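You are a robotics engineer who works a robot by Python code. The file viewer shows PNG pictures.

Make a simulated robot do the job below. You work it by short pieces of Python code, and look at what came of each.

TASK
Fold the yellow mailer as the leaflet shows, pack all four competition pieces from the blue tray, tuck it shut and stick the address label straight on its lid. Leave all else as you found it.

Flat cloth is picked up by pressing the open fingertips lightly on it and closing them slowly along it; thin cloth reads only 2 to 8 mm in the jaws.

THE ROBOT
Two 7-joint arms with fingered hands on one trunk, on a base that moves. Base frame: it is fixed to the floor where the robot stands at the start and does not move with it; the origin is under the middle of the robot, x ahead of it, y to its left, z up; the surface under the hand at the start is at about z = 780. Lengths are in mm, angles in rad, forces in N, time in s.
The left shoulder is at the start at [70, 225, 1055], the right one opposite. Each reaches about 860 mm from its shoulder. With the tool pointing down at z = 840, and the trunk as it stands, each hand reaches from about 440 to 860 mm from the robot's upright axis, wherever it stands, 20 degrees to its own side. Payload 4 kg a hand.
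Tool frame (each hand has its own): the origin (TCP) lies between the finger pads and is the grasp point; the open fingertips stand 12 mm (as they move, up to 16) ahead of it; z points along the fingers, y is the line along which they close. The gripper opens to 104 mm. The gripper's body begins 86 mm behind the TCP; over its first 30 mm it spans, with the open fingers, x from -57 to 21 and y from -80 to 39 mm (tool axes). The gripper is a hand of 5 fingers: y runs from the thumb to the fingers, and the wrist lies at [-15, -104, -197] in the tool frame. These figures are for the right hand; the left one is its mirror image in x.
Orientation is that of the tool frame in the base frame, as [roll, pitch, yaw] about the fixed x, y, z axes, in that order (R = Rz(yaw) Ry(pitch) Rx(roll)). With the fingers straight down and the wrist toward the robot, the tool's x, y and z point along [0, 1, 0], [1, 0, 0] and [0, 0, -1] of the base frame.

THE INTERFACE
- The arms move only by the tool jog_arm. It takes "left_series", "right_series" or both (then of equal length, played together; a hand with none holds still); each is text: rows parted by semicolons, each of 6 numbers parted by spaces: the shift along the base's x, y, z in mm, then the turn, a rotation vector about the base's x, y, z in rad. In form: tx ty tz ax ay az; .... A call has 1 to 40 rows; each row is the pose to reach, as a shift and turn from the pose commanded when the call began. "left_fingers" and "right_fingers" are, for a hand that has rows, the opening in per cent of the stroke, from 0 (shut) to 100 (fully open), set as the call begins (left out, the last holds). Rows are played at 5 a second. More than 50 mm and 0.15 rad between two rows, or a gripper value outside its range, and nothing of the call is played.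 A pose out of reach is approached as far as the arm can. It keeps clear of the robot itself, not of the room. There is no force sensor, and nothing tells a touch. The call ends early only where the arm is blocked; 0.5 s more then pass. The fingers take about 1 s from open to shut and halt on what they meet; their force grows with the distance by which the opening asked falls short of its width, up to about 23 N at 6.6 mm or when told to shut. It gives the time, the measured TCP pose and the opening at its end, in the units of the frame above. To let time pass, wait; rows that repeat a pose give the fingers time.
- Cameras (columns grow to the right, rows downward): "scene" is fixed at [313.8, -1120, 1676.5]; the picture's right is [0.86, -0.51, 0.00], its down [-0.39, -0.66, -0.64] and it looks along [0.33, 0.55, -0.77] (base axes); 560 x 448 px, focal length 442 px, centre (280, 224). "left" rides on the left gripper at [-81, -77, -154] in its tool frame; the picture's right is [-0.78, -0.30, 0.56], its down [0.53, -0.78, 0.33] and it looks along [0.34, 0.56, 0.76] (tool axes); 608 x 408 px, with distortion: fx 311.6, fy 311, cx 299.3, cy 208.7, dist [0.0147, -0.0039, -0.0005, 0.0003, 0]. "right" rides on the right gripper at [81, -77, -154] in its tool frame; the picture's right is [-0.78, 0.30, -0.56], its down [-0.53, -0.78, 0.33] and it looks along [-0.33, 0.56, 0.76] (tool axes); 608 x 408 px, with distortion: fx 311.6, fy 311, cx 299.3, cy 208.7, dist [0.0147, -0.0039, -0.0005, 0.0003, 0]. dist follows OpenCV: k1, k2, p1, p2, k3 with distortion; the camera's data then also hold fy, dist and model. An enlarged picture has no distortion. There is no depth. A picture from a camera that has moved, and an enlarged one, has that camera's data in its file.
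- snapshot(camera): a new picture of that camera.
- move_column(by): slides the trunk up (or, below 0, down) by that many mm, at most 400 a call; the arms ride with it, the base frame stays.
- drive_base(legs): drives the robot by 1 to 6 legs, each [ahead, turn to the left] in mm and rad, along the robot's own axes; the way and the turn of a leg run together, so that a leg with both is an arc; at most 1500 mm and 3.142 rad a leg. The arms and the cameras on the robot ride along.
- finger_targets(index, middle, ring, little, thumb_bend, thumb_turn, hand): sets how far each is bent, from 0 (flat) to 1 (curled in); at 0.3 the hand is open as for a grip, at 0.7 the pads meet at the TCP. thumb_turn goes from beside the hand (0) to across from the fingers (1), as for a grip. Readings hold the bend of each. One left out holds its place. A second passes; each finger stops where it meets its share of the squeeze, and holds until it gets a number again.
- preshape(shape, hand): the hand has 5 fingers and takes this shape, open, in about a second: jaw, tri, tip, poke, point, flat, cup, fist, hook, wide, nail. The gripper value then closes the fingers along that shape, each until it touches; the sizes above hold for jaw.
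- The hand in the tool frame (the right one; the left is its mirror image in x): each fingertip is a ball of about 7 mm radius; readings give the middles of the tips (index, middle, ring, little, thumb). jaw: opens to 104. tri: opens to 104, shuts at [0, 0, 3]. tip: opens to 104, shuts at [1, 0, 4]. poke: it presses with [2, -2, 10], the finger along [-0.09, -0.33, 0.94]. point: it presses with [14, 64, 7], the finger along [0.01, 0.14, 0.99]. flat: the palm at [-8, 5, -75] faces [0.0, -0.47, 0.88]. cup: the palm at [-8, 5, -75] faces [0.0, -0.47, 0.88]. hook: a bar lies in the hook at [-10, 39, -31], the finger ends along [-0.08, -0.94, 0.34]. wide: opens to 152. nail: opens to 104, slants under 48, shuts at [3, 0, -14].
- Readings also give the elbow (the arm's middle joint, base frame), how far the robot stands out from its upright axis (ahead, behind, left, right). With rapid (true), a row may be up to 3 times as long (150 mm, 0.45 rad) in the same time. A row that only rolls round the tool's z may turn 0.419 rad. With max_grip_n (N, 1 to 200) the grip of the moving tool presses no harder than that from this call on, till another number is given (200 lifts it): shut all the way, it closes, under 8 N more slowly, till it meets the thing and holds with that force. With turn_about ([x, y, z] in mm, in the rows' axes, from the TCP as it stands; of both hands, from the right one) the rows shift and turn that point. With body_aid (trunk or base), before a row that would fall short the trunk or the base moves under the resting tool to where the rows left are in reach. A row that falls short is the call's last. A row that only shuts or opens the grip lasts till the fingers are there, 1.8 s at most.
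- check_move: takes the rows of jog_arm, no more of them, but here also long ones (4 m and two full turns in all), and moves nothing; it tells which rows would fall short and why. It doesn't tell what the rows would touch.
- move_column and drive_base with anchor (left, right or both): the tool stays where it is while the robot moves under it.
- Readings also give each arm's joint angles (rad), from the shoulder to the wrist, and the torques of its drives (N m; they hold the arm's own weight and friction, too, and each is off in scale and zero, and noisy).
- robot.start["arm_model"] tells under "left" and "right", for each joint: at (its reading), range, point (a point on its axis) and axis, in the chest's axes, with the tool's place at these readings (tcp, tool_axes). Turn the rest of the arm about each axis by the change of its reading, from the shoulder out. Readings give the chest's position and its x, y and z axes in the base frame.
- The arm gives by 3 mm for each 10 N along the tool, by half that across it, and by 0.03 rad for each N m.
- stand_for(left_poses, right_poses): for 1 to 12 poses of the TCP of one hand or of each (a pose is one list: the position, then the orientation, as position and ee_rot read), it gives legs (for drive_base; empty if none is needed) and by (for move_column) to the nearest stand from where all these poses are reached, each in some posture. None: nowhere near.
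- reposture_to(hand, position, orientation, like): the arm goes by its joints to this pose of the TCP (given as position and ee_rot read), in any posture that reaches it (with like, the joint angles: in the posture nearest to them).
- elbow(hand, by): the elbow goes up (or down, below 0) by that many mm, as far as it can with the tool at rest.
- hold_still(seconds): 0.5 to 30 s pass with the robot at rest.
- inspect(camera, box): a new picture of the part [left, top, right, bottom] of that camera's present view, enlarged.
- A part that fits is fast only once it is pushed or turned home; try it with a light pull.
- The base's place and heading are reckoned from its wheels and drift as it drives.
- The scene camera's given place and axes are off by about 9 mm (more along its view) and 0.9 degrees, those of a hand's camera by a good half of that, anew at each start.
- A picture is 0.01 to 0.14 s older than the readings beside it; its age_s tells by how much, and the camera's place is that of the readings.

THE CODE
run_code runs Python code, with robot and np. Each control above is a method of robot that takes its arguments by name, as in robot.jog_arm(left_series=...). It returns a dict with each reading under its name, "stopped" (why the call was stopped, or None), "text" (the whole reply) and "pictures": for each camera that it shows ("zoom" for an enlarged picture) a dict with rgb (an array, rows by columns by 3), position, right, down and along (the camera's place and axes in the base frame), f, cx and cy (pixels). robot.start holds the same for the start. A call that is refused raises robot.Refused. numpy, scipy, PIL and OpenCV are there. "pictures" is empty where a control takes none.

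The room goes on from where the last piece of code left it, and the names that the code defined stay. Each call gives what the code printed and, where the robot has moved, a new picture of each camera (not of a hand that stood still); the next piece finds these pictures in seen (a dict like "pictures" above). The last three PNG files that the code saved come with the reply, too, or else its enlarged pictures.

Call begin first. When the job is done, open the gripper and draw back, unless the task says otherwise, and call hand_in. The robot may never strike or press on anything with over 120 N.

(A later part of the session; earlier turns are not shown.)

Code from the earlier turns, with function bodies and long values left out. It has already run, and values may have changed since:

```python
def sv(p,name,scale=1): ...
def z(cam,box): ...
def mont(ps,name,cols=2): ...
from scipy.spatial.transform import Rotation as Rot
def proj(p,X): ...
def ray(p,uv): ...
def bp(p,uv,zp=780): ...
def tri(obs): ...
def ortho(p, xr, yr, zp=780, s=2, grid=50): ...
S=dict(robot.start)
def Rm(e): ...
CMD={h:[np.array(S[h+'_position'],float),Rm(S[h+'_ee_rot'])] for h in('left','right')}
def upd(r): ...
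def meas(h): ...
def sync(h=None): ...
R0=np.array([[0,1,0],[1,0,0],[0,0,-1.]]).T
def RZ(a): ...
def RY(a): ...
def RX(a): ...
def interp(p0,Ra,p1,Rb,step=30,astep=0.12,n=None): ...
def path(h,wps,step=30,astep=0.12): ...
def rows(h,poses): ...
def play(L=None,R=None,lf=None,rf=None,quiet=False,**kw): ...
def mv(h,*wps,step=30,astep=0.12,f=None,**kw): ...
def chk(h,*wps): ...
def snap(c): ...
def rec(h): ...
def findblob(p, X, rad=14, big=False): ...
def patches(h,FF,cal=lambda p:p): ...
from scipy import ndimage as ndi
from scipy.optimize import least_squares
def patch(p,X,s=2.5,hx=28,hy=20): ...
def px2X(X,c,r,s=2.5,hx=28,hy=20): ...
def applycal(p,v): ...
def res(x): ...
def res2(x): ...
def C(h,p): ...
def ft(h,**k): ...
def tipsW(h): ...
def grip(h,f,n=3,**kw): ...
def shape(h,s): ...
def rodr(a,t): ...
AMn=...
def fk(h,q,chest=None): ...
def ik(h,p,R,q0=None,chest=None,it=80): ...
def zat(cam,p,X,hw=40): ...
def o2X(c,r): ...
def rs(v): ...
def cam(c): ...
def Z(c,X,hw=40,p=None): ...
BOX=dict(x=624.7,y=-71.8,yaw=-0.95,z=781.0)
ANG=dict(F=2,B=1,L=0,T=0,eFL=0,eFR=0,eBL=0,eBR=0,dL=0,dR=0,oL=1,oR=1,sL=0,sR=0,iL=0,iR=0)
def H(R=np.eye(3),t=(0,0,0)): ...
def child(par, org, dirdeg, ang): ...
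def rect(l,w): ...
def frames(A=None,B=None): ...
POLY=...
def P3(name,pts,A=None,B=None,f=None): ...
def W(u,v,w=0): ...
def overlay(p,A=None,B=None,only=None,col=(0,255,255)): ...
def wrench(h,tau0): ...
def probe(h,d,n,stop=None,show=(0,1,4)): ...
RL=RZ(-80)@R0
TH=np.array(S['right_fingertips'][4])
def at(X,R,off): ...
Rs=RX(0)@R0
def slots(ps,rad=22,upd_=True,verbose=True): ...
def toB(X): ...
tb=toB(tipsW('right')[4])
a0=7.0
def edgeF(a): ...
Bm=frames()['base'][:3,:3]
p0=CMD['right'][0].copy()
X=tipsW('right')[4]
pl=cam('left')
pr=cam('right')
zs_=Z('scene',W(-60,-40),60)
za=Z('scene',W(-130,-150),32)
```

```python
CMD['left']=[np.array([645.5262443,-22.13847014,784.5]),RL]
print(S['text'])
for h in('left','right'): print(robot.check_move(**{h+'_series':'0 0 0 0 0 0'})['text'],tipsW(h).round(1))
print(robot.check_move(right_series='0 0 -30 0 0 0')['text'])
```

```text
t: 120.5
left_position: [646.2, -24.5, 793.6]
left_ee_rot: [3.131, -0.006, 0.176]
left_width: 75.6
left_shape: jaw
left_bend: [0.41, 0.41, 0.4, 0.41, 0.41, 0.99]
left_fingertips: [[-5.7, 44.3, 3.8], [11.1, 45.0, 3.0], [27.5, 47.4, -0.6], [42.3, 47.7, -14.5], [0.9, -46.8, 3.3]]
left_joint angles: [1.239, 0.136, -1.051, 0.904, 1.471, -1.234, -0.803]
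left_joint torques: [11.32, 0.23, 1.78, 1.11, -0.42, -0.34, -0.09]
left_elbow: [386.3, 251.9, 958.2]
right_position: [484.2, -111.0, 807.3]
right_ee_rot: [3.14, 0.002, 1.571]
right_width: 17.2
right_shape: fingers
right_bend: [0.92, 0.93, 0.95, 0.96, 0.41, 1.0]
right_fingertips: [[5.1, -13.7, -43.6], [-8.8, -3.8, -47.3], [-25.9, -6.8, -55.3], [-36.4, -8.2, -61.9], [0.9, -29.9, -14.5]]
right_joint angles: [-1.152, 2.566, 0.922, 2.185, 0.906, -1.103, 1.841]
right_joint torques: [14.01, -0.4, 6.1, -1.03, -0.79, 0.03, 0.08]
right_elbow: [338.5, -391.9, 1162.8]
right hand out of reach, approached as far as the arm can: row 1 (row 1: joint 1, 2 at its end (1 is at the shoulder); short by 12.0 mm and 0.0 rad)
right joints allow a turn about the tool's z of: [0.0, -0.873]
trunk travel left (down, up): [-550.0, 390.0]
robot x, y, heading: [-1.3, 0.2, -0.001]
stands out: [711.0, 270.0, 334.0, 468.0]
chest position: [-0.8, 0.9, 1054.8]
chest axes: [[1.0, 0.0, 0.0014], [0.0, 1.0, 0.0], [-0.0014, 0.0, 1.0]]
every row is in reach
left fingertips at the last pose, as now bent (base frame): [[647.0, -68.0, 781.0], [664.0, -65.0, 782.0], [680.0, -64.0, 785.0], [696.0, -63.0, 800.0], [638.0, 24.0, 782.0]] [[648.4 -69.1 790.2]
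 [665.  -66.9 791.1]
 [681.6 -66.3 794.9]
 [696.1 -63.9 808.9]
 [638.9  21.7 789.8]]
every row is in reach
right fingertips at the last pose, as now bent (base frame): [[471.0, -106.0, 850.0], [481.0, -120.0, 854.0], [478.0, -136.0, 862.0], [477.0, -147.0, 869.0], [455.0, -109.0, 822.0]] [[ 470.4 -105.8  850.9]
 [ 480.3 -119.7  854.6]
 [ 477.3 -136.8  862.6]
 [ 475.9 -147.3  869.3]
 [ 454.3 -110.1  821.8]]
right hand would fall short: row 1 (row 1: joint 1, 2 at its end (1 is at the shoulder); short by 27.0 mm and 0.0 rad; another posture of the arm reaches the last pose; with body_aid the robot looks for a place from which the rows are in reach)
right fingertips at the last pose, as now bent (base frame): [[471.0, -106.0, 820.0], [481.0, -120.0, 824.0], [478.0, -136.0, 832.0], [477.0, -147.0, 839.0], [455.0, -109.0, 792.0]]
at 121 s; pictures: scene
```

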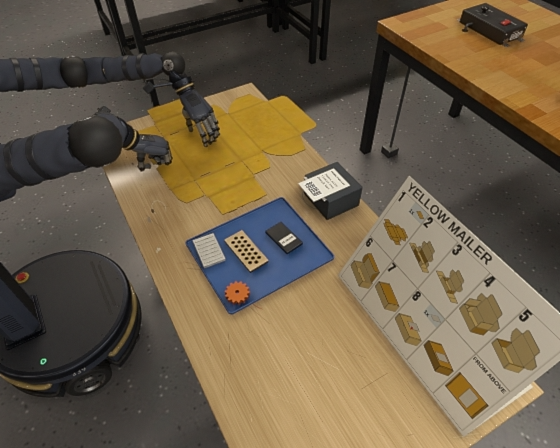

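```python
def play(L=None,R=None,lf=None,rf=None,quiet=False,tol=15,**kw):
    n=max(len(L or []),len(R or []))
    if L: L=L+[L[-1]]*(n-len(L))
    if R: R=R+[R[-1]]*(n-len(R))
    for i in range(0,n,40):
        a=dict(kw)
        if L:
            a['left_series']=rows('left',L[i:i+40])
            if lf is not None and i==0: a['left_fingers']=lf
        if R:
            a['right_series']=rows('right',R[i:i+40])
            if rf is not None and i==0: a['right_fingers']=rf
        c=robot.check_move(**{k:v for k,v in a.items() if k.endswith('series')})
        if 'every row is in reach' not in c['text']: print('NOT PLAYED',c['text']); raise RuntimeError('reach')
        r=upd(robot.jog_arm(**a))
        extra=[l for l in r['text'].split('\n') if ('reach' in l or 'block' in l or 'short' in l or 'stopp' in l)]
        if L: CMD['left']=list(L[i:i+40][-1])
        if R: CMD['right']=list(R[i:i+40][-1])
        bad=False
        for h,A in(('left',L),('right',R)):
            if A:
                p,Q=meas(h);e=p-CMD[h][0];ea=np.linalg.norm(Rot.from_matrix(Q@CMD[h][1].T).as_rotvec())
                if not quiet: print(h,'at',p.round(1),'err',e.round(1),'%.3f'%ea,'w',S[h+'_width'])
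                if np.linalg.norm(e)>tol: bad=True
        if r['stopped'] or extra:
            print('STOPPED',r['stopped'],extra)
            for h,A in(('left',L),('right',R)):
                if A: sync(h)
            raise RuntimeError('stopped')
        if bad: raise RuntimeError('large error')
    return r
rng=np.random.default_rng(0)
def margin(h,q): r=AMn[h]['rng'];return np.minimum(q-r[:,0],r[:,1]-q).min()
def postures(h,p,R,n=40,chest=None):
    out=[];r=AMn[h]['rng']
    for k in range(n):
        q,e=ik(h,np.array(p,float),R,rng.uniform(r[:,0],r[:,1])*.8+.2*np.array([1.2,.4,-.9,1.4,1.2,-1.3,0]),chest)
        if e<1: out.append((margin(h,q),q,fk(h,q,chest)[2][3]))
    return sorted(out,key=lambda t:-t[0])
def eul(R): return list(map(float,Rot.from_matrix(R).as_euler('xyz')))
def repost(h,p,R,like=None):
    a=dict(hand=h,position=list(map(float,p)),orientation=eul(R))
    if like is not None: a['like']=list(map(float,like))
    r=upd(robot.reposture_to(**a));CMD[h]=[np.array(p,float),R];print(h,S[h+'_position'],S[h+'_joint angles'],S[h+'_elbow'],r['stopped'])
for m,q,el in postures('right',[490,-110,775],R0,60)[:14]: print(round(m,2),q.round(2),el.round(0))
```

```text
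0.37 [ 1.83  0.6  -2.16  2.14  0.8  -1.14  1.82] [ 344. -396. 1118.]
0.37 [ 1.84  0.6  -2.17  2.14  0.8  -1.14  1.82] [ 344. -396. 1119.]
0.37 [ 1.36  0.73 -1.62  2.14  0.69 -1.43  1.5 ] [ 323. -428.  999.]
0.37 [ 1.45  0.72 -1.73  2.14  0.71 -1.38  1.56] [ 328. -426. 1022.]
0.37 [ 0.93  0.66 -1.14  2.14  0.53 -1.63  1.21] [ 292. -412.  899.]
0.37 [ 1.14  0.71 -1.38  2.14  0.62 -1.53  1.37] [ 309. -425.  950.]
0.37 [ 1.36  0.73 -1.62  2.14  0.69 -1.43  1.5 ] [ 323. -428. 1000.]
0.37 [ 1.58  0.7  -1.88  2.14  0.75 -1.31  1.64] [ 335. -421. 1053.]
0.35 [ 0.88  0.64 -1.08  2.14  0.5  -1.66  1.17] [ 287. -407.  887.]
0.32 [ 1.1   0.71 -1.33  2.14 -2.54  1.55 -1.8 ] [ 306. -424.  941.]
0.3 [ 1.92  0.54 -2.27  2.14  0.81 -1.07  1.9 ] [ 346. -381. 1144.]
0.19 [ 2.01  0.47 -2.38  2.14 -2.32  0.99 -1.15] [ 347. -360. 1171.]
0.17 [ 0.26 -0.23 -0.21  2.14 -0.29 -1.79  0.05] [ 169. -145.  750.]
0.17 [ 0.45  0.26 -0.54  2.14  0.12 -1.84  0.62] [ 224. -300.  773.]
at 121 s; pictures: none, as the robot has not moved
```

```python
mv('right',[500,-200,900],[520,-320,1000])
repost('right',[520,-320,1000],R0,like=[1.45,0.72,-1.5,1.9,1.0,-1.6,1.2])
print(S['left_position'],S['chest position'],S['right_fingertips'])
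```

```text
right at [ 521.  -320.1 1000.1] err [ 1.  -0.1  0.1] 0.000 w 17.2
right [519.1, -320.0, 999.6] [1.59, 1.201, -1.152, 1.969, 1.306, -1.497, 0.733] [206.1, -526.3, 1074.3] None
[646.1, -24.7, 793.7] [-1.5, -0.2, 1062.0] [[5.1, -13.7, -43.6], [-8.8, -3.8, -47.3], [-25.9, -6.8, -55.3], [-36.4, -8.2, -61.9], [0.9, -29.9, -14.5]]
at 129 s; pictures: scene, right
```

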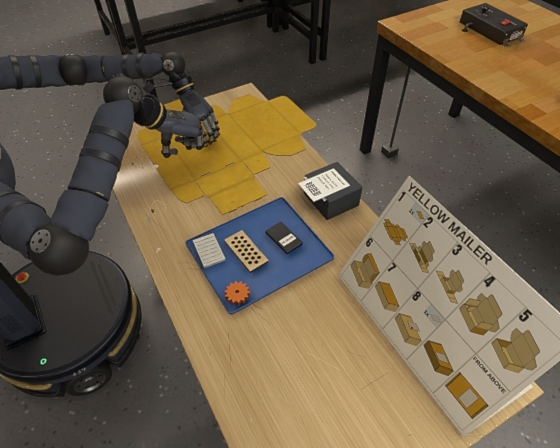

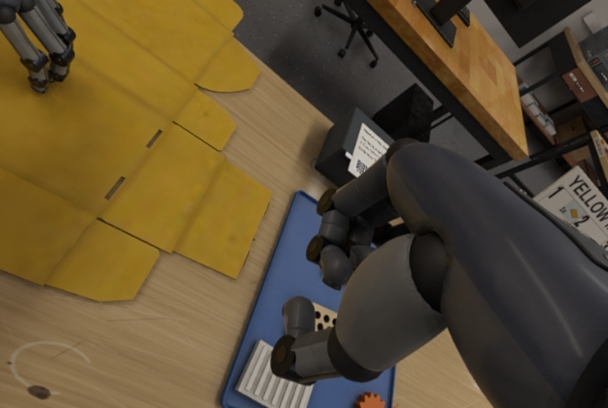

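```python
TH=np.array(S['right_fingertips'][4])
mv('right',at(W(-185,-35,120),Rs,TH),at(W(-178,-35,30),Rs,TH));mv('right',at(W(-175,-35,12),Rs,TH),step=10);mv('right',at(W(-172,-35,8.0),Rs,TH),step=3)
print(toB(tipsW('right')[4]),S['right_joint angles'],S['right_elbow'])
probe('right',[2,0,0],7,show=(4,));print(toB(tipsW('right')[4]),S['right_fingertips'][4])
slots([cam('left'),cam('right')]);print(toB(tipsW('right')[4]))
X=tipsW('right')[4]
mont([Z('right',X+[5,0,0],70),Z('scene',X+[10,-20,0],32)],'a.png')
```

```text
right at [ 487.  -107.9  796.4] err [-0.7  1.2 -0.1] 0.002 w 17.2
right at [ 490.4 -108.8  779. ] err [-0.3  0.2  0.5] 0.002 w 17.2
right at [ 493.8 -108.8  774.7] err [0.1 0.2 0.2] 0.002 w 17.2
[-171.84716072  -34.76672529    8.21588876] [1.243, 0.714, -1.51, 2.121, 0.641, -1.466, 1.436] [320.2, -427.9, 978.7]
0 cmd [ 495.7 -109.   774.5] err [-1.7  1.   0.7] F [-0.1  0.5 -0.3] tipz [789.7]
1 cmd [ 497.7 -109.   774.5] err [-0.6 -2.5 -1.4] F [-0.2  0.1 -0.4] tipz [787.6]
2 cmd [ 499.7 -109.   774.5] err [ 0.2  0.6 -1.6] F [-0.2  0.7 -1.4] tipz [787.4]
3 cmd [ 501.7 -109.   774.5] err [-0.4 -1.2  0.4] F [ 0.4  1.8 -1.6] tipz [789.4]
4 cmd [ 503.7 -109.   774.5] err [-0.3 -0.6  0.4] F [-1.   0.7 -1.8] tipz [789.3]
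5 cmd [ 505.7 -109.   774.5] err [-2.2 -0.3  0.1] F [-4.1 -0.  -1.5] tipz [788.7]
6 cmd [ 507.7 -109.   774.5] err [-2.7 -0.3  0.1] F [-6.2 -0.5 -0.1] tipz [788.7]
[-161.76352884  -35.68416752    7.71694155] [0.7, -31.0, -14.1]
box [635.8 -70.1   1.3] n 3 res 0.3
[-162.59672716  -34.76236984    7.71694155]
at 137 s; pictures: scene, right, a.png
```

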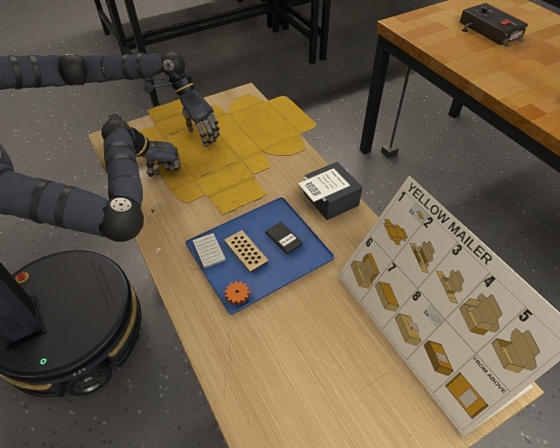

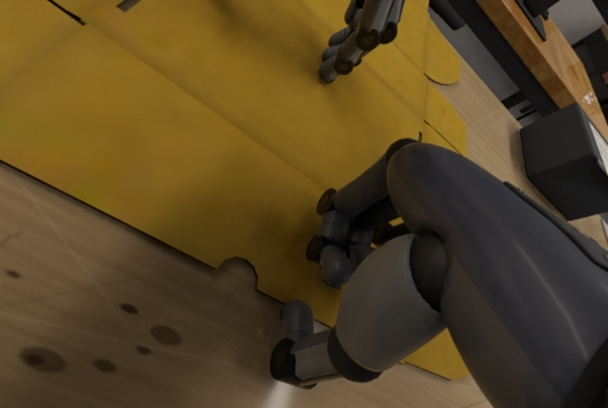

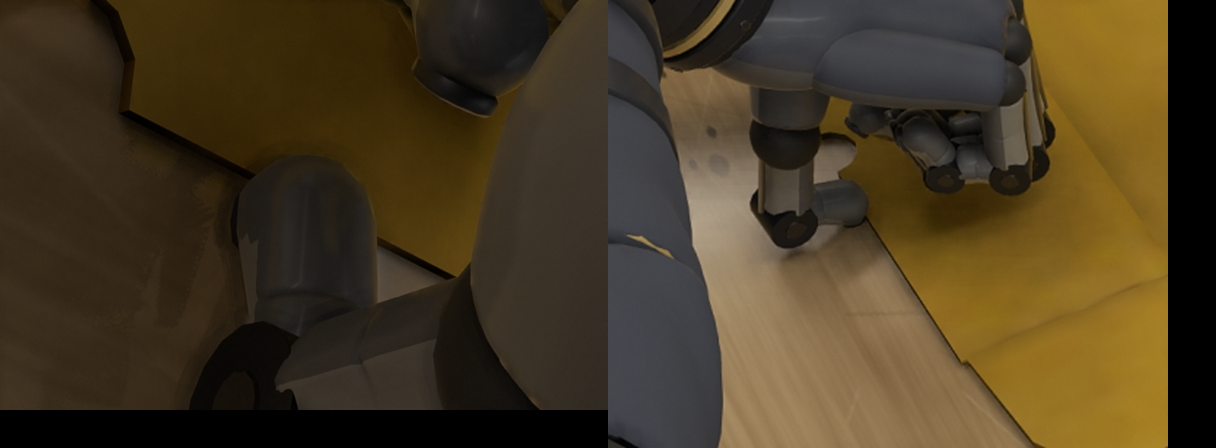

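```python
def edgeF(a,r=78.5): return np.array([-76-r*np.cos(np.radians(a)),0,r*np.sin(np.radians(a))])
Bm=frames()['base'][:3,:3];p0=CMD['right'][0].copy();a0=3
tau0=np.array(S['right_joint torques']);ps=[]
for seg in [np.arange(4.5,13,1.5),np.arange(14,23,2),np.arange(24,33,2)]:
    mv('right',*[p0+Bm@(edgeF(a,78.5-1-0.13*(a-a0))-edgeF(a0)) for a in seg])
    print(wrench('right',tau0).round(1),S['right_fingertips'][4],toB(tipsW('right')[4]).round(1))
    X=tipsW('right')[4];ps+=[Z('right',X+[5,0,0],70),Z('scene',X+[10,-30,0],32)]
mont(ps,'a.png')
```

```text
right at [ 509.7 -109.2  785.3] err [-1.7 -0.3 -1. ] 0.002 w 19.3
[ 0.6  0.6 -3.1] [1.2, -32.1, -12.9] [-159.   -34.2   17.2]
right at [ 517.6 -108.9  800.9] err [ 1.1 -0.1  2.4] 0.002 w 17.2
[ 6.4  2.  -1.6] [0.8, -29.5, -15.3] [-148.5  -34.5   35.2]
right at [ 524.2 -107.7  809.1] err [ 0.7  0.9 -0.4] 0.002 w 17.2
[ 5.6  1.6 -1.9] [0.8, -29.5, -15.3] [-141.9  -33.5   43.4]
at 142 s; pictures: scene, right, a.png
```

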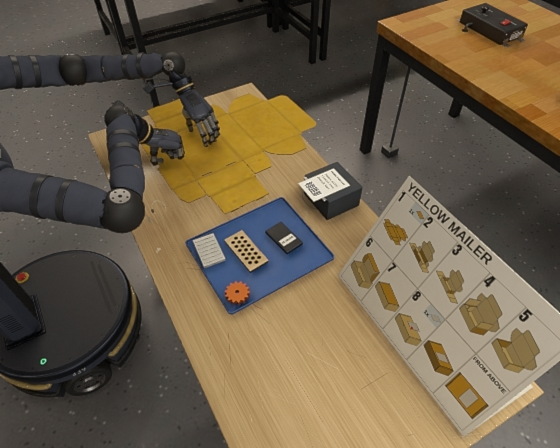

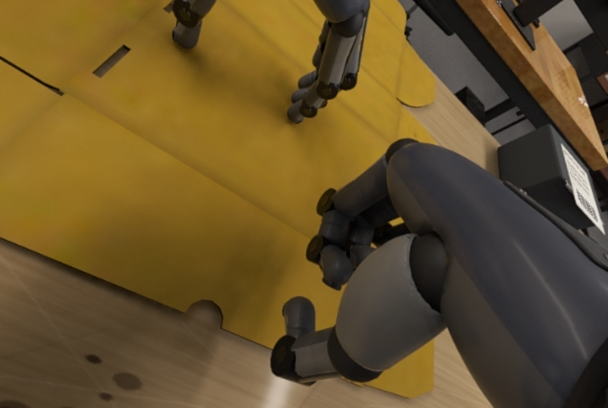

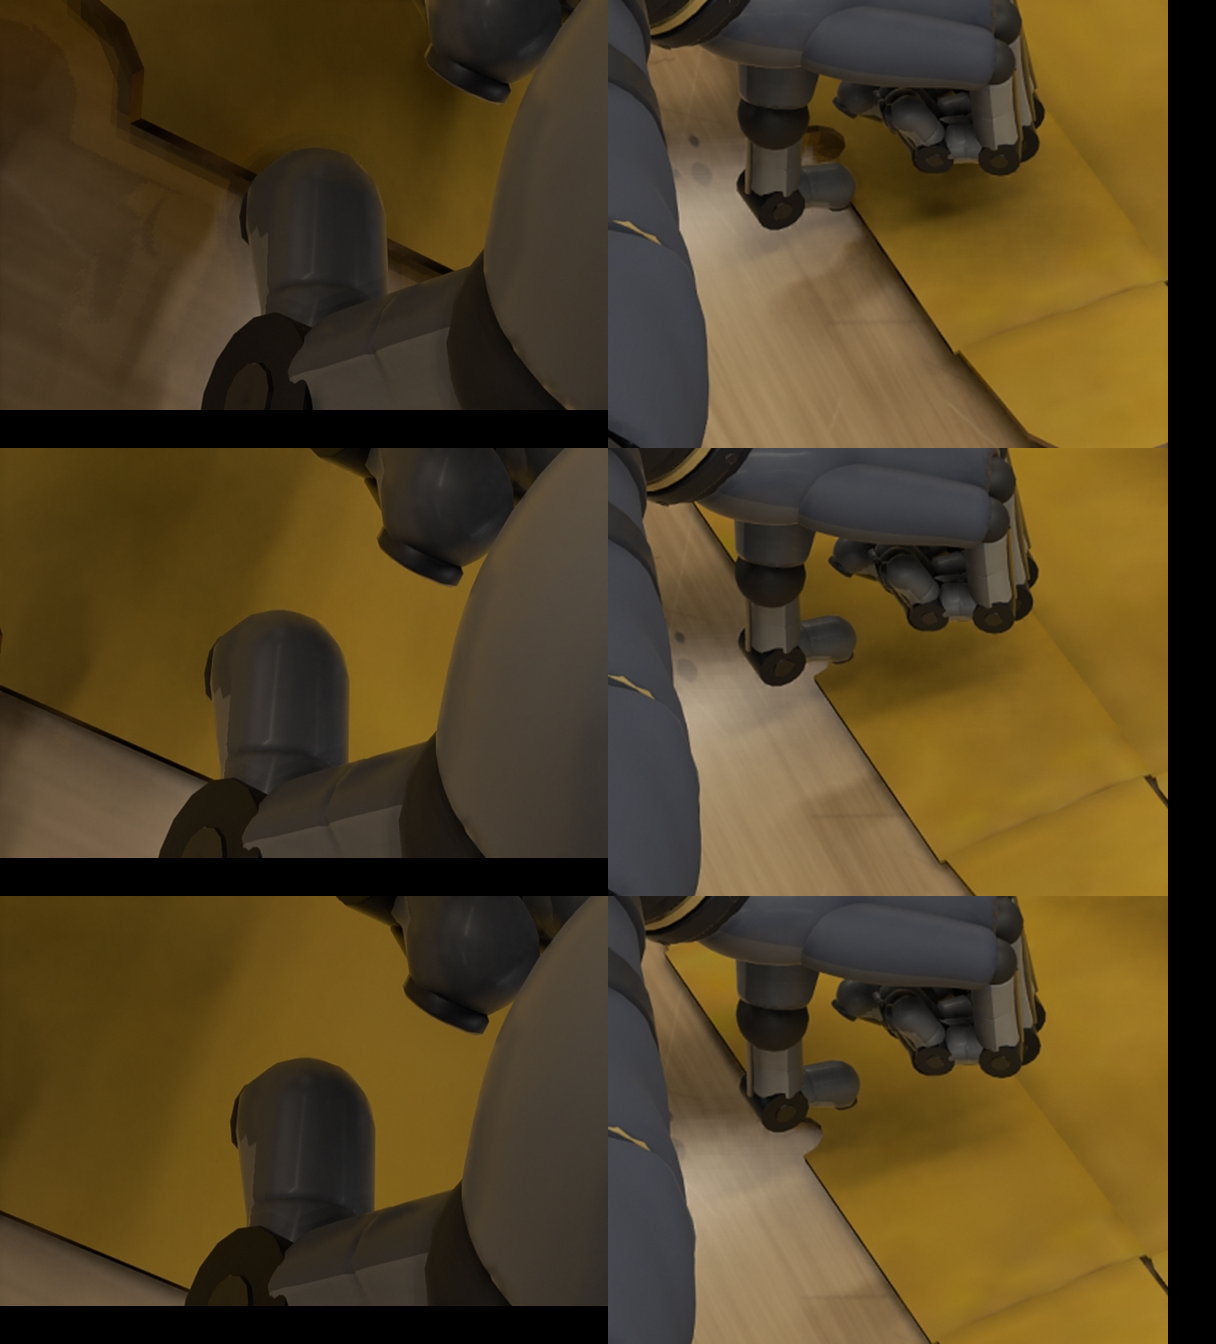

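```python
pl=cam('left');pr=cam('right');zs_=Z('scene',W(-60,-40),60)
slots([pl,pr,zs_])
za=Z('scene',W(-130,-130),32);zb=Z('right',W(-150,30),90)
def multi(p,key,vals,only):
    q=dict(p)
    for v,c in zip(vals,[(0,255,255),(255,0,0),(0,255,0),(255,0,255),(255,255,255)]): q['rgb']=overlay(q,{key:v},only=only,col=c)
    return q['rgb']
mont([multi(za,'F',[4,8,12],['F']),multi(zb,'F',[4,8,12],['F'])],'a.png')
```

```text
box [637.4 -69.9   2. ] n 6 res 1.4
at 142 s; pictures: a.png
```

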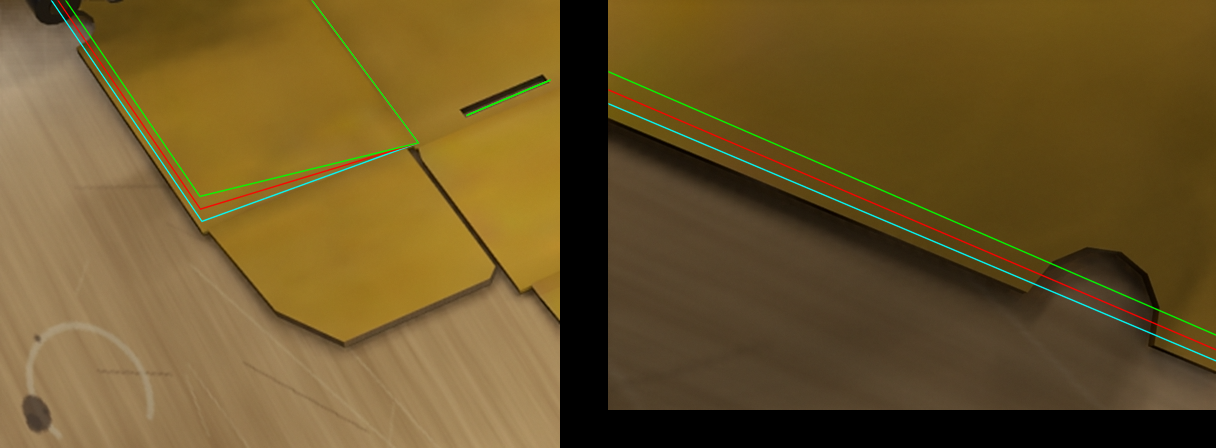

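```python
ANG['F']=1.5;POLY['F']=rect(78,117)
TH=np.array(S['right_fingertips'][4])
def Rb(yaw=0,pitch=0,roll=0): return RZ(BOX['yaw']+yaw)@RY(pitch)@RX(roll)@R0
Rs=Rb()
chk('right',at(W(-178,-35,35),Rs,TH),at(W(-165,-35,16),Rb(0,-35),TH))
mv('right',at(W(-178,-35,35),Rs,TH));mv('right',at(W(-175,-35,12),Rs,TH),step=10);mv('right',at(W(-168,-35,7.5),Rs,TH),step=3)
probe('right',[2,0,0],6,stop=5,show=(4,));print(toB(tipsW('right')[4]),S['right_fingertips'][4])
cb=toB(CMD['right'][0]+CMD['right'][1]@TH);print(cb)
```

```text
every row is in reach
right fingertips at the last pose, as now bent (base frame): [[470.0, -106.0, 829.0], [477.0, -120.0, 838.0], [470.0, -136.0, 842.0], [466.0, -147.0, 848.0], [473.0, -110.0, 796.0]]
right at [ 490.6 -111.1  801.4] err [ 0.4 -0.4  0.7] 0.006 w 17.2
right at [ 494.1 -110.4  777.8] err [0.9 0.2 0.1] 0.004 w 17.2
right at [ 501.3 -111.5  775. ] err [ 1.1 -1.1  1.8] 0.004 w 17.0
0 cmd [ 502.2 -110.4  773.2] err [ 0.4 -0.7  1.3] F [-1.7 -1.6  2.4] tipz [789.7]
1 cmd [ 504.2 -110.4  773.2] err [-0.  -0.   0.6] F [-1.9 -1.7  2.2] tipz [789.]
2 cmd [ 506.2 -110.4  773.2] err [-0.1 -0.   1.1] F [-1.7  0.2  1.4] tipz [789.5]
3 cmd [ 508.2 -110.4  773.2] err [-0.2 -1.1  0.5] F [-4.6 -2.2  1.2] tipz [788.3]
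4 cmd [ 510.2 -110.4  773.2] err [-2.4 -1.1  0.2] F [-6.6 -2.6  2.8] tipz [786.6]
[-161.50268798  -36.33271248    5.62087945] [0.8, -30.5, -13.3]
[-158.00586347  -35.34239586    7.5       ]
at 147 s; pictures: scene, right
```

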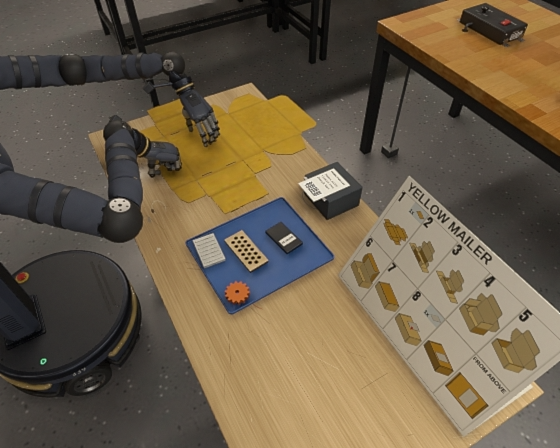

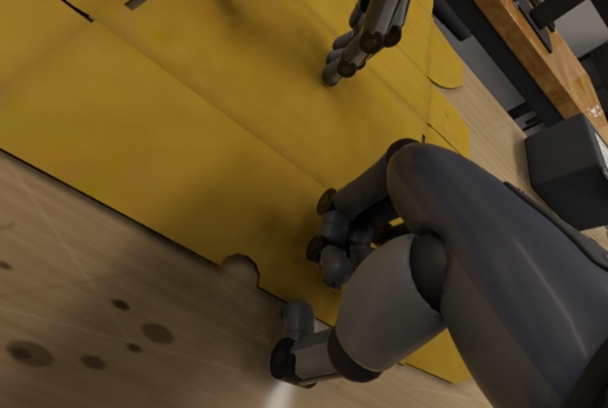

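```python
ps=[];tau0=np.array(S['right_joint torques'])
for seg in [[(3,9),(6,10.5),(10,12),(15,13.7),(20,15.5)],[(25,17.2),(30,19),(34,20.5),(38,22)]]:
    mv('right',*[at(W(-157.5+(zz-7.5)*0.1,-35.3,zz),Rb(0,-th),TH) for th,zz in seg],astep=0.05)
    print(S['right_fingertips'][4],toB(tipsW('right')[4]).round(1))
    X=tipsW('right')[4];ps+=[Z('right',X+[5,0,0],70),Z('scene',X+[10,-30,0],32)]
mont(ps,'a.png')
```

```text
right at [ 513.4 -110.   791.8] err [-1.6  0.2 -0.4] 0.005 w 18.9
[0.5, -31.9, -14.2] [-160.1  -35.4   13.4]
right at [ 516.  -109.2  809.4] err [0.7 1.  0.3] 0.008 w 17.1
[1.0, -29.4, -15.0] [-155.1  -34.3   22.3]
at 151 s; pictures: scene, right, a.png
```

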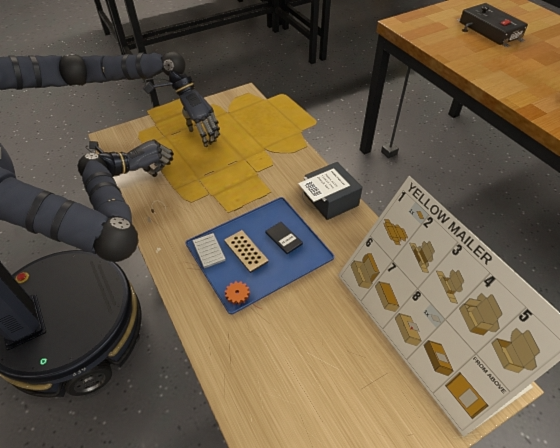

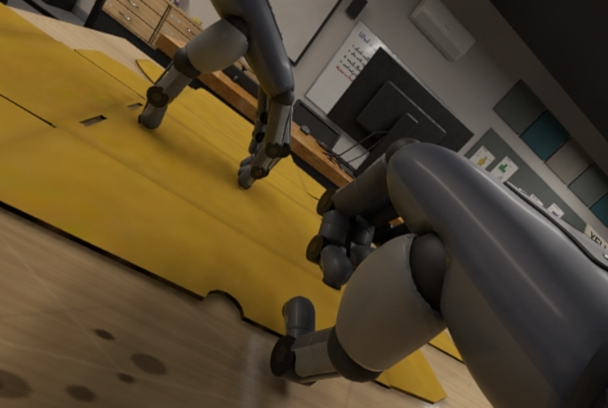

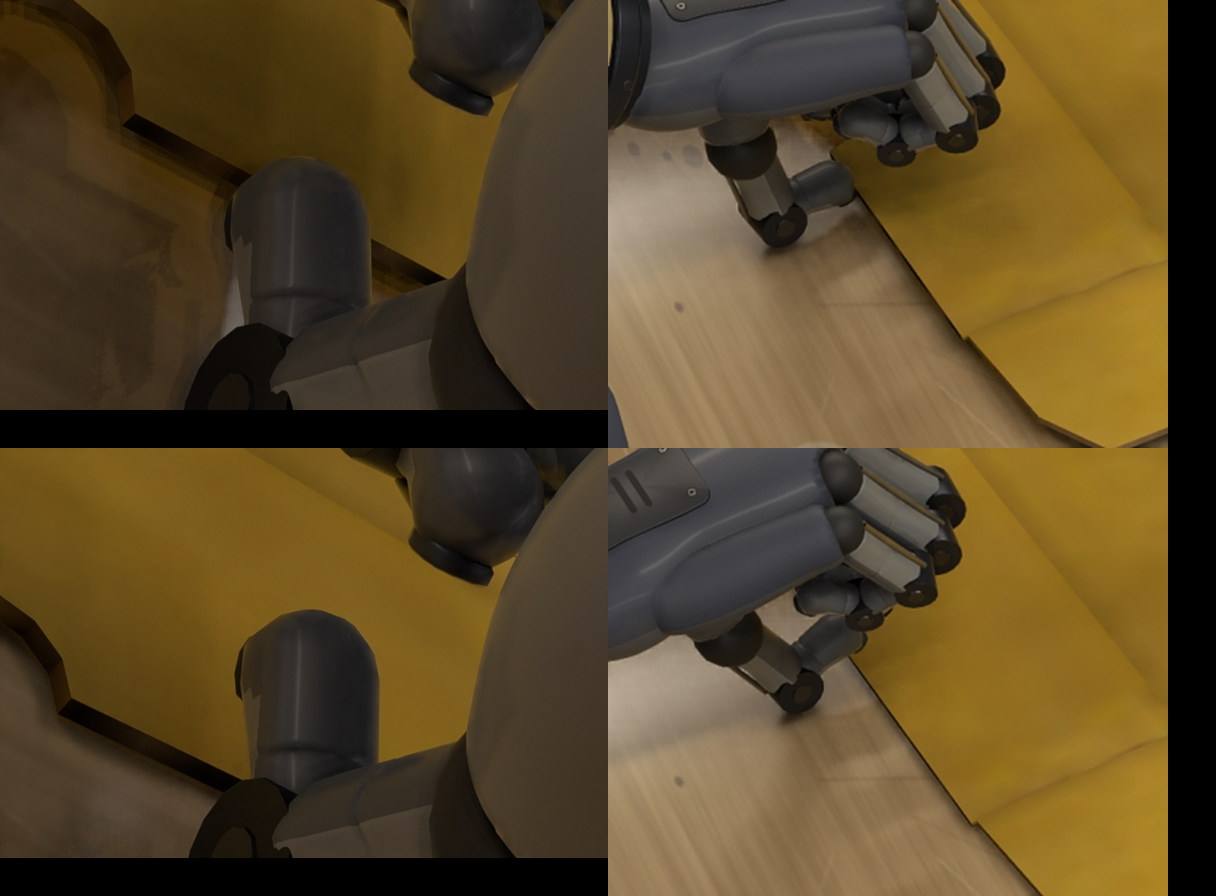

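```python
mv('right',at(W(-185,-35,24),Rb(0,-30),TH))
mv('left',CMD['left'][0]+[0,0,15],step=5);mv('left',CMD['left'][0]+[0,60,100])
def scoop(h):
    shape(h,'nail');grip(h,42,n=7);ft(h,index=0.92);upd(robot.hold_still(seconds=1));return np.array(S[h+'_fingertips'][4])
THL=scoop('left');print(THL)
slots([cam('left'),cam('right'),Z('scene',W(0,0),60)])
RLs=Rb(-90,-30)
chk('left',at(W(0,310,100),RLs,THL),at(W(0,310,-14),RLs,THL),at(W(0,270,-14),RLs,THL))
mv('left',at(W(0,310,100),RLs,THL));mv('left',at(W(0,305,-13),RLs,THL))
print(S['left_joint angles'],S['left_elbow'])
mont([overlay(cam('left'),only=['iL','oL']),Z('scene',W(0,250,0),50)],'a.png')
```

```text
right at [ 486.3 -112.3  806.9] err [-0.6 -1.5  0.4] 0.007 w 17.1
left at [645.8 -24.3 799.7] err [ 0.3 -2.2  0.2] 0.002 w 77.1
left at [644.4  36.7 899.9] err [-1.1 -1.2  0.4] 0.002 w 77.0
[ -1.  -30.2 -15.4]
box [641.6 -69.7   2.9] n 9 res 5.1
every row is in reach
left fingertips at the last pose, as now bent (base frame): [[625.0, 198.0, 799.0], [638.0, 193.0, 808.0], [653.0, 200.0, 813.0], [664.0, 205.0, 819.0], [627.0, 199.0, 767.0]]
left at [628.9 205.  883.6] err [ 0.3 -1.1  0.8] 0.002 w 17.0
left at [627.6 200.9 770.2] err [-1.3 -0.2  0.4] 0.005 w 17.0
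[0.974, 0.499, -0.632, 0.733, 1.951, -1.52, -1.578] [321.7, 370.8, 910.8]
at 163 s; pictures: scene, right, left, a.png
```

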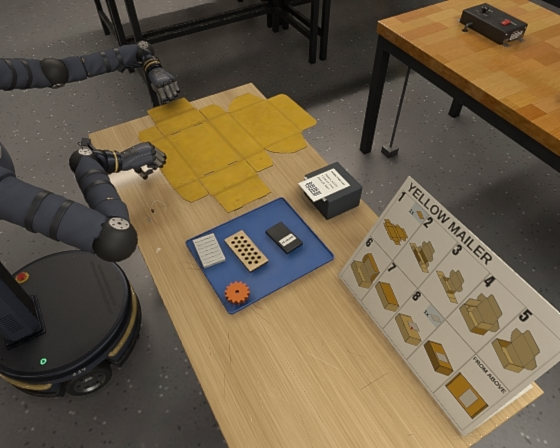

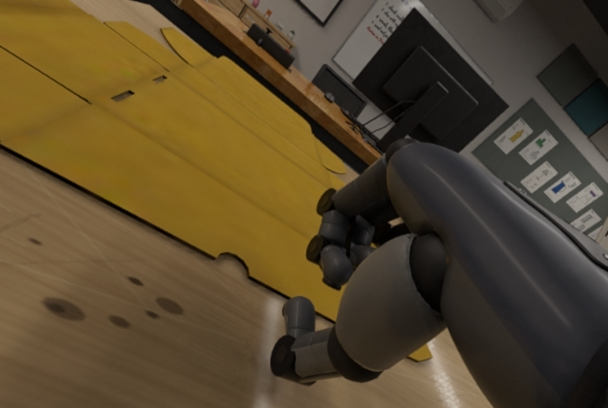

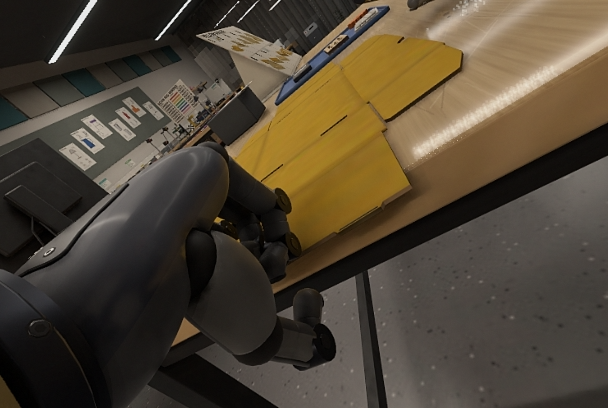

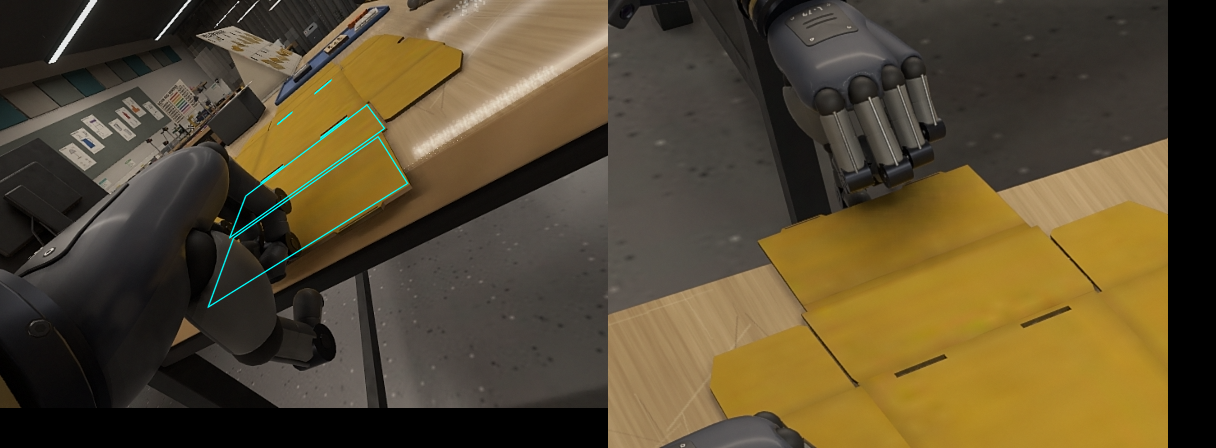

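```python
slots([Z('scene',W(0,0),60)])
mv('left',at(W(0,268,-12),RLs,THL),step=10)
mv('left',at(W(0,268,10),RLs,THL),at(W(0,262,35),RLs,THL),at(W(0,257,62),RLs,THL),step=6)
mont([Z('scene',W(0,200,40),50),Z('scene',W(-100,-40,0),50)],'a.png')
```

```text
box [640.  -69.4   3.3] n 4 res 0.6
left at [628.  164.1 770.7] err [ 0.6 -0.3 -0.1] 0.008 w 17.0
left at [628.2 153.  845. ] err [ 0.2 -0.4  0.2] 0.008 w 17.1
at 167 s; pictures: scene, left, a.png
```

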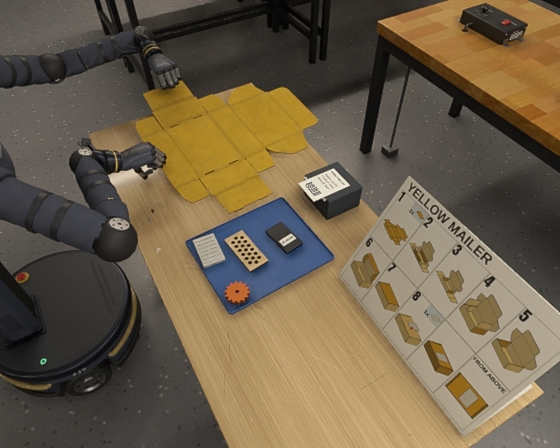

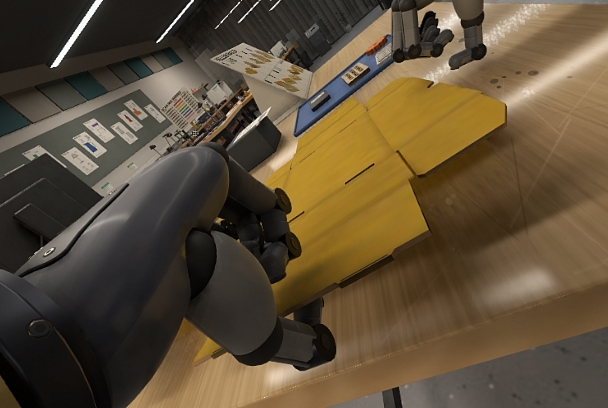

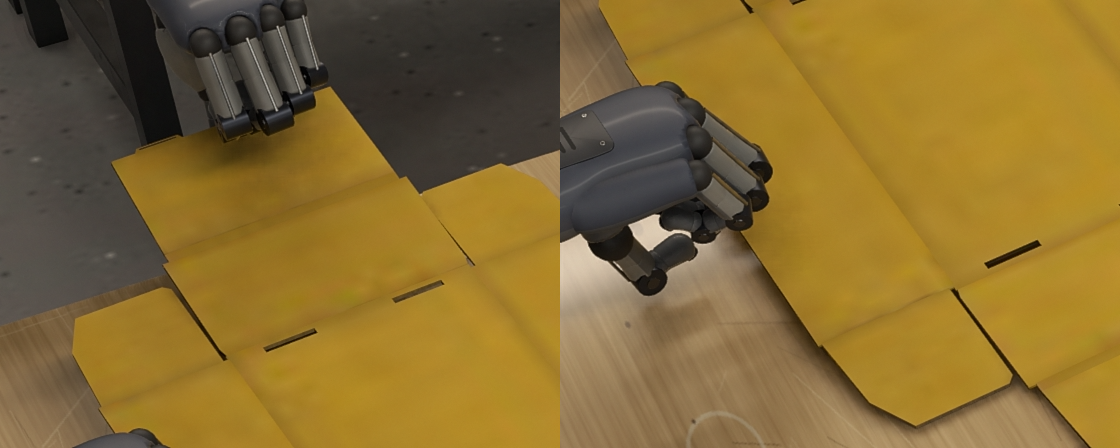

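```python
za=Z('right',W(-154,-10,15),130);zb=Z('left',W(-154,-20,15),70)
mont([za,zb],'a.png');print(toB(tipsW('right')[4]))
```

```text
[-187.6726508   -31.08931788   22.36075592]
at 167 s; pictures: a.png
```

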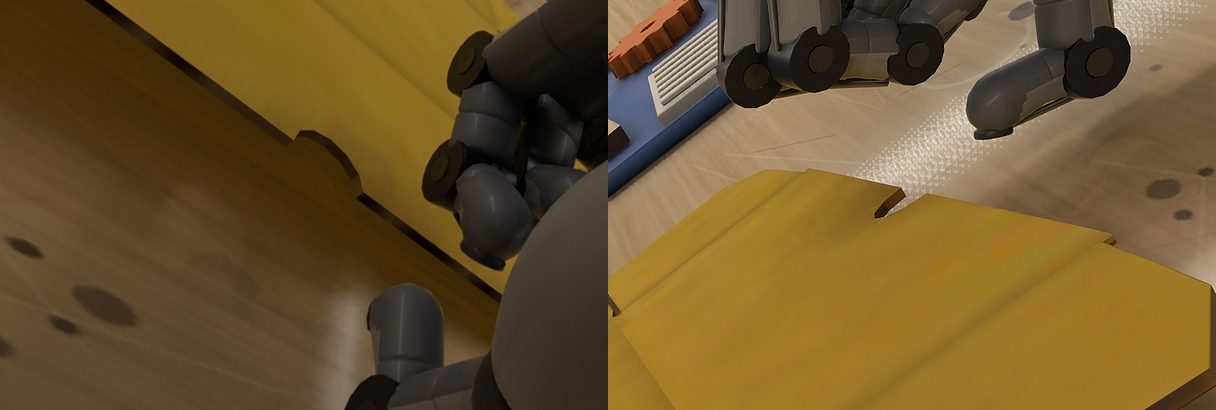

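```python
for a,b in [((361,193),(292,188)),((293,137),(321,194))]:
    X,e=tri([(za,a),(zb,b)]);print(toB(X).round(1),np.round(e,1))
def toT(h,X): p,R=meas(h);return (np.array(X)-p)@R
def onplane(p,uv,X0,n): d=ray(p,uv);return p['position']+d*((X0-p['position'])@n)/(d@n)
p_,R_=meas('right')
for nm,uv,xo in [('ball',(385,106),1),('IP',(492,62),10),('nailtip',(365,133),1),('DIPi',(210,57),13),('PIPi',(147,76),13),('x',(310,51),-2)]:
    X=onplane(zb,uv,p_+R_[:,0]*xo,R_[:,0]);print(nm,toT('right',X).round(1),toB(X).round(1))
```

```text
[-152.7  -18.7   23.7] [1.5 1.5]
[-152.6    3.8   26.7] [2.3 2.3]
ball [  1.  -27.3 -12.3] [-184.5  -31.2   21.1]
IP [ 10.  -49.5 -20.4] [-207.6  -21.7   16.9]
nailtip [  1.  -22.7  -6.3] [-177.5  -31.3   18.2]
DIPi [ 13.   22.2 -32.5] [-151.7  -19.9   63.5]
PIPi [ 13.   37.9 -30.5] [-137.1  -20.2   69.6]
x [ -2.   -7.8 -28.2] [-175.7  -34.4   44.6]
at 167 s; pictures: none, as the robot has not moved
```

```python
mv('right',at(W(-190,-40,70),Rb(0,-28),TH))
ft('right',index=0.03,middle=0.03,ring=0.03,little=0.1);upd(robot.hold_still(seconds=3));print(S['right_bend'],S['right_fingertips'])
TH=np.array(S['right_fingertips'][4])
mv('left',at(W(0,252,78),RLs,THL),step=6)
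mv('right',at(W(-185,-40,25),Rb(0,-25),TH));mv('right',at(W(-175,-40,14),Rb(0,-25),TH),step=5)
mv('right',at(W(-142,-40,14),Rb(0,-25),TH),step=6)
mont([Z('right',W(-154,-10,15),130),Z('left',W(-154,-20,15),70)],'a.png')
```

```text
right at [ 486.7 -118.7  851.4] err [0.9 0.4 0.1] 0.004 w 17.1
[0.09, 0.18, 0.24, 0.41, 0.41, 1.0] [[10.7, 88.0, -16.3], [-10.9, 80.6, -5.7], [-30.2, 68.5, -10.7], [-44.9, 49.0, -22.3], [1.0, -29.4, -15.0]]
left at [628.6 147.7 861.7] err [ 0.3 -0.7  0.9] 0.008 w 17.1
right at [ 491.  -120.8  805. ] err [ 0.4 -1.7  0.2] 0.002 w 108.2
right at [ 501.6 -118.8  793.4] err [ 1.  -0.3 -0.4] 0.003 w 108.2
right at [ 534.  -118.1  793.3] err [ 0.5 -1.5 -0.5] 0.001 w 108.2
at 178 s; pictures: scene, right, left, a.png
```

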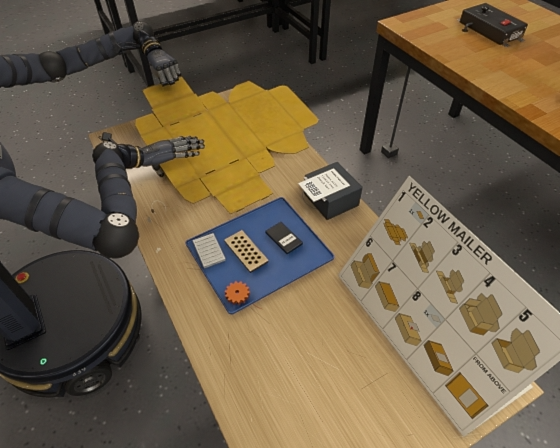

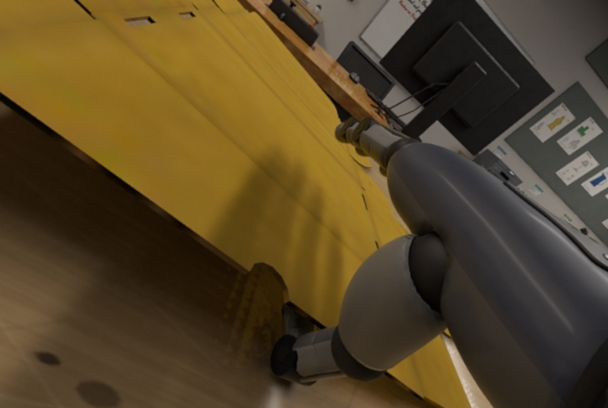

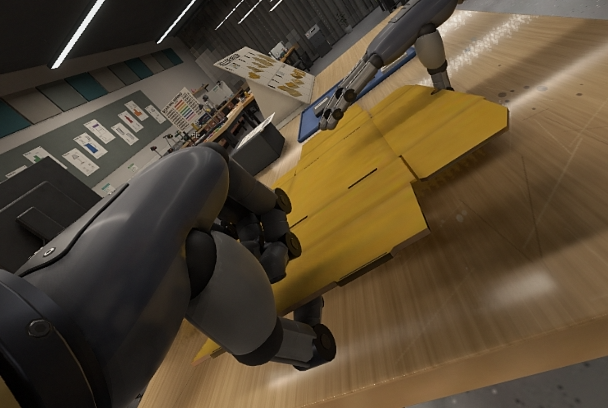

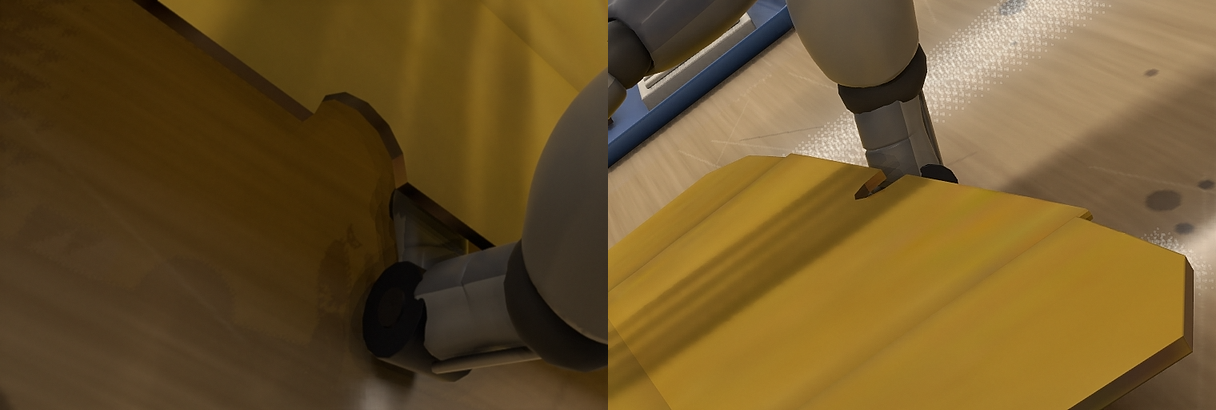

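```python
mv('left',at(W(0,257,62),RLs,THL),at(W(0,263,35),RLs,THL),at(W(0,270,10),RLs,THL),at(W(0,270,-12),RLs,THL),step=8)
mv('left',at(W(0,312,-12),RLs,THL),step=15);mv('left',at(W(0,312,110),RLs,THL))
shape('left','jaw')
RL=Rb(-85)
mv('left',(W(20,130,130),RL),f=62)
slots([cam('left'),Z('scene',W(0,0),60)],rad=25)
mv('left',W(20,62,50))
print(toB(tipsW('left')).round(1))
mont([overlay(cam('left'),only=['base','F']),Z('scene',W(-50,0,0),60)],'a.png')
```

```text
left at [627.3 165.6 770.5] err [ 0.  -0.8 -0.3] 0.007 w 17.1
left at [624.6 208.  770.3] err [-0.3 -0.3 -0.5] 0.007 w 17.1
left at [623.7 208.4 892.9] err [-1.2  0.1  0.1] 0.007 w 17.1
left at [652.5  59.9 913.4] err [-0.  -1.6  2.4] 0.004 w 62.7
box [645.2 -71.8   3.1] n 7 res 15.3
left at [661.3  -9.  830.8] err [-0.5 -0.2 -0.2] 0.002 w 63.7
[[ 17.6  22.3  45.7]
 [ 33.7  24.5  45.7]
 [ 51.1  24.3  49.5]
 [ 65.2  23.9  61.7]
 [ 16.6 101.6  47.4]]
at 188 s; pictures: scene, left, a.png
```

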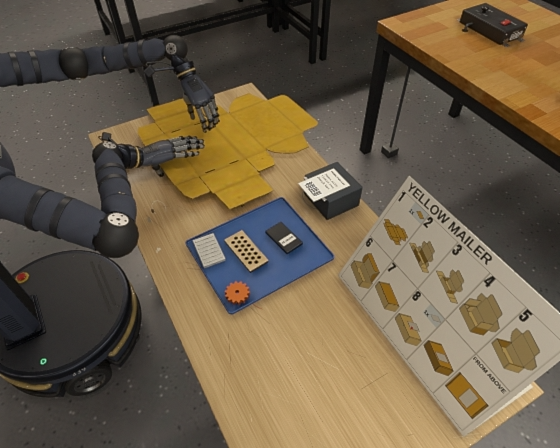

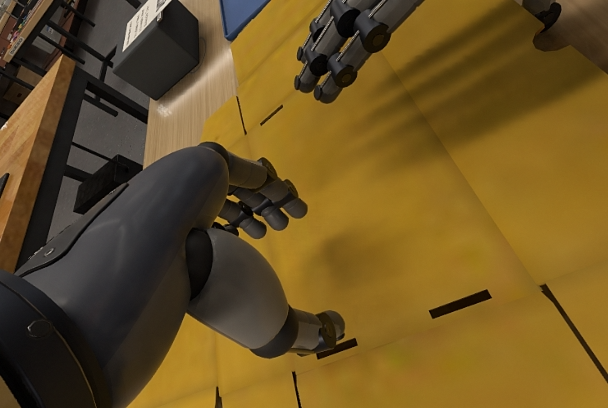

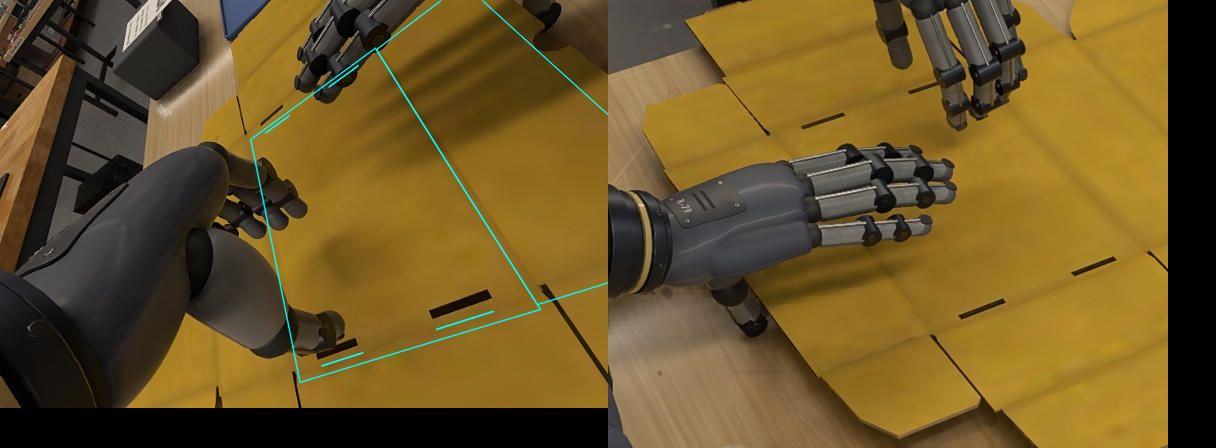

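```python
mv('left',W(15,52,25),step=10);mv('left',W(15,52,5),step=3)
slots([cam('left'),Z('scene',W(0,0),60)],rad=25)
print(toB(tipsW('left')).round(1),toB(tipsW('right')).round(1))
ANG['F']=17
mont([overlay(cam('left'),only=['base','F']),overlay(Z('scene',W(-50,0,0),60),only=['base','F'])],'a.png')
```

```text
left at [656.5 -20.2 804.7] err [-0.9 -1.1 -1.3] 0.003 w 63.7
left at [657.1 -21.4 795.1] err [-0.3 -2.3  9.1] 0.006 w 63.6
box [642.3 -77.5   3.1] n 6 res 3.9
[[16.1 14.9 10.6]
 [32.6 18.8 10.6]
 [49.5 17.6 14. ]
 [63.5 17.2 26.3]
 [12.8 96.5  9.8]] [[ -36.   -22.8   70.6]
 [ -25.6  -44.5   69. ]
 [ -34.4  -65.7   70. ]
 [ -59.2  -83.7   69.2]
 [-145.3  -33.2   11.2]]
at 191 s; pictures: scene, left, a.png
```

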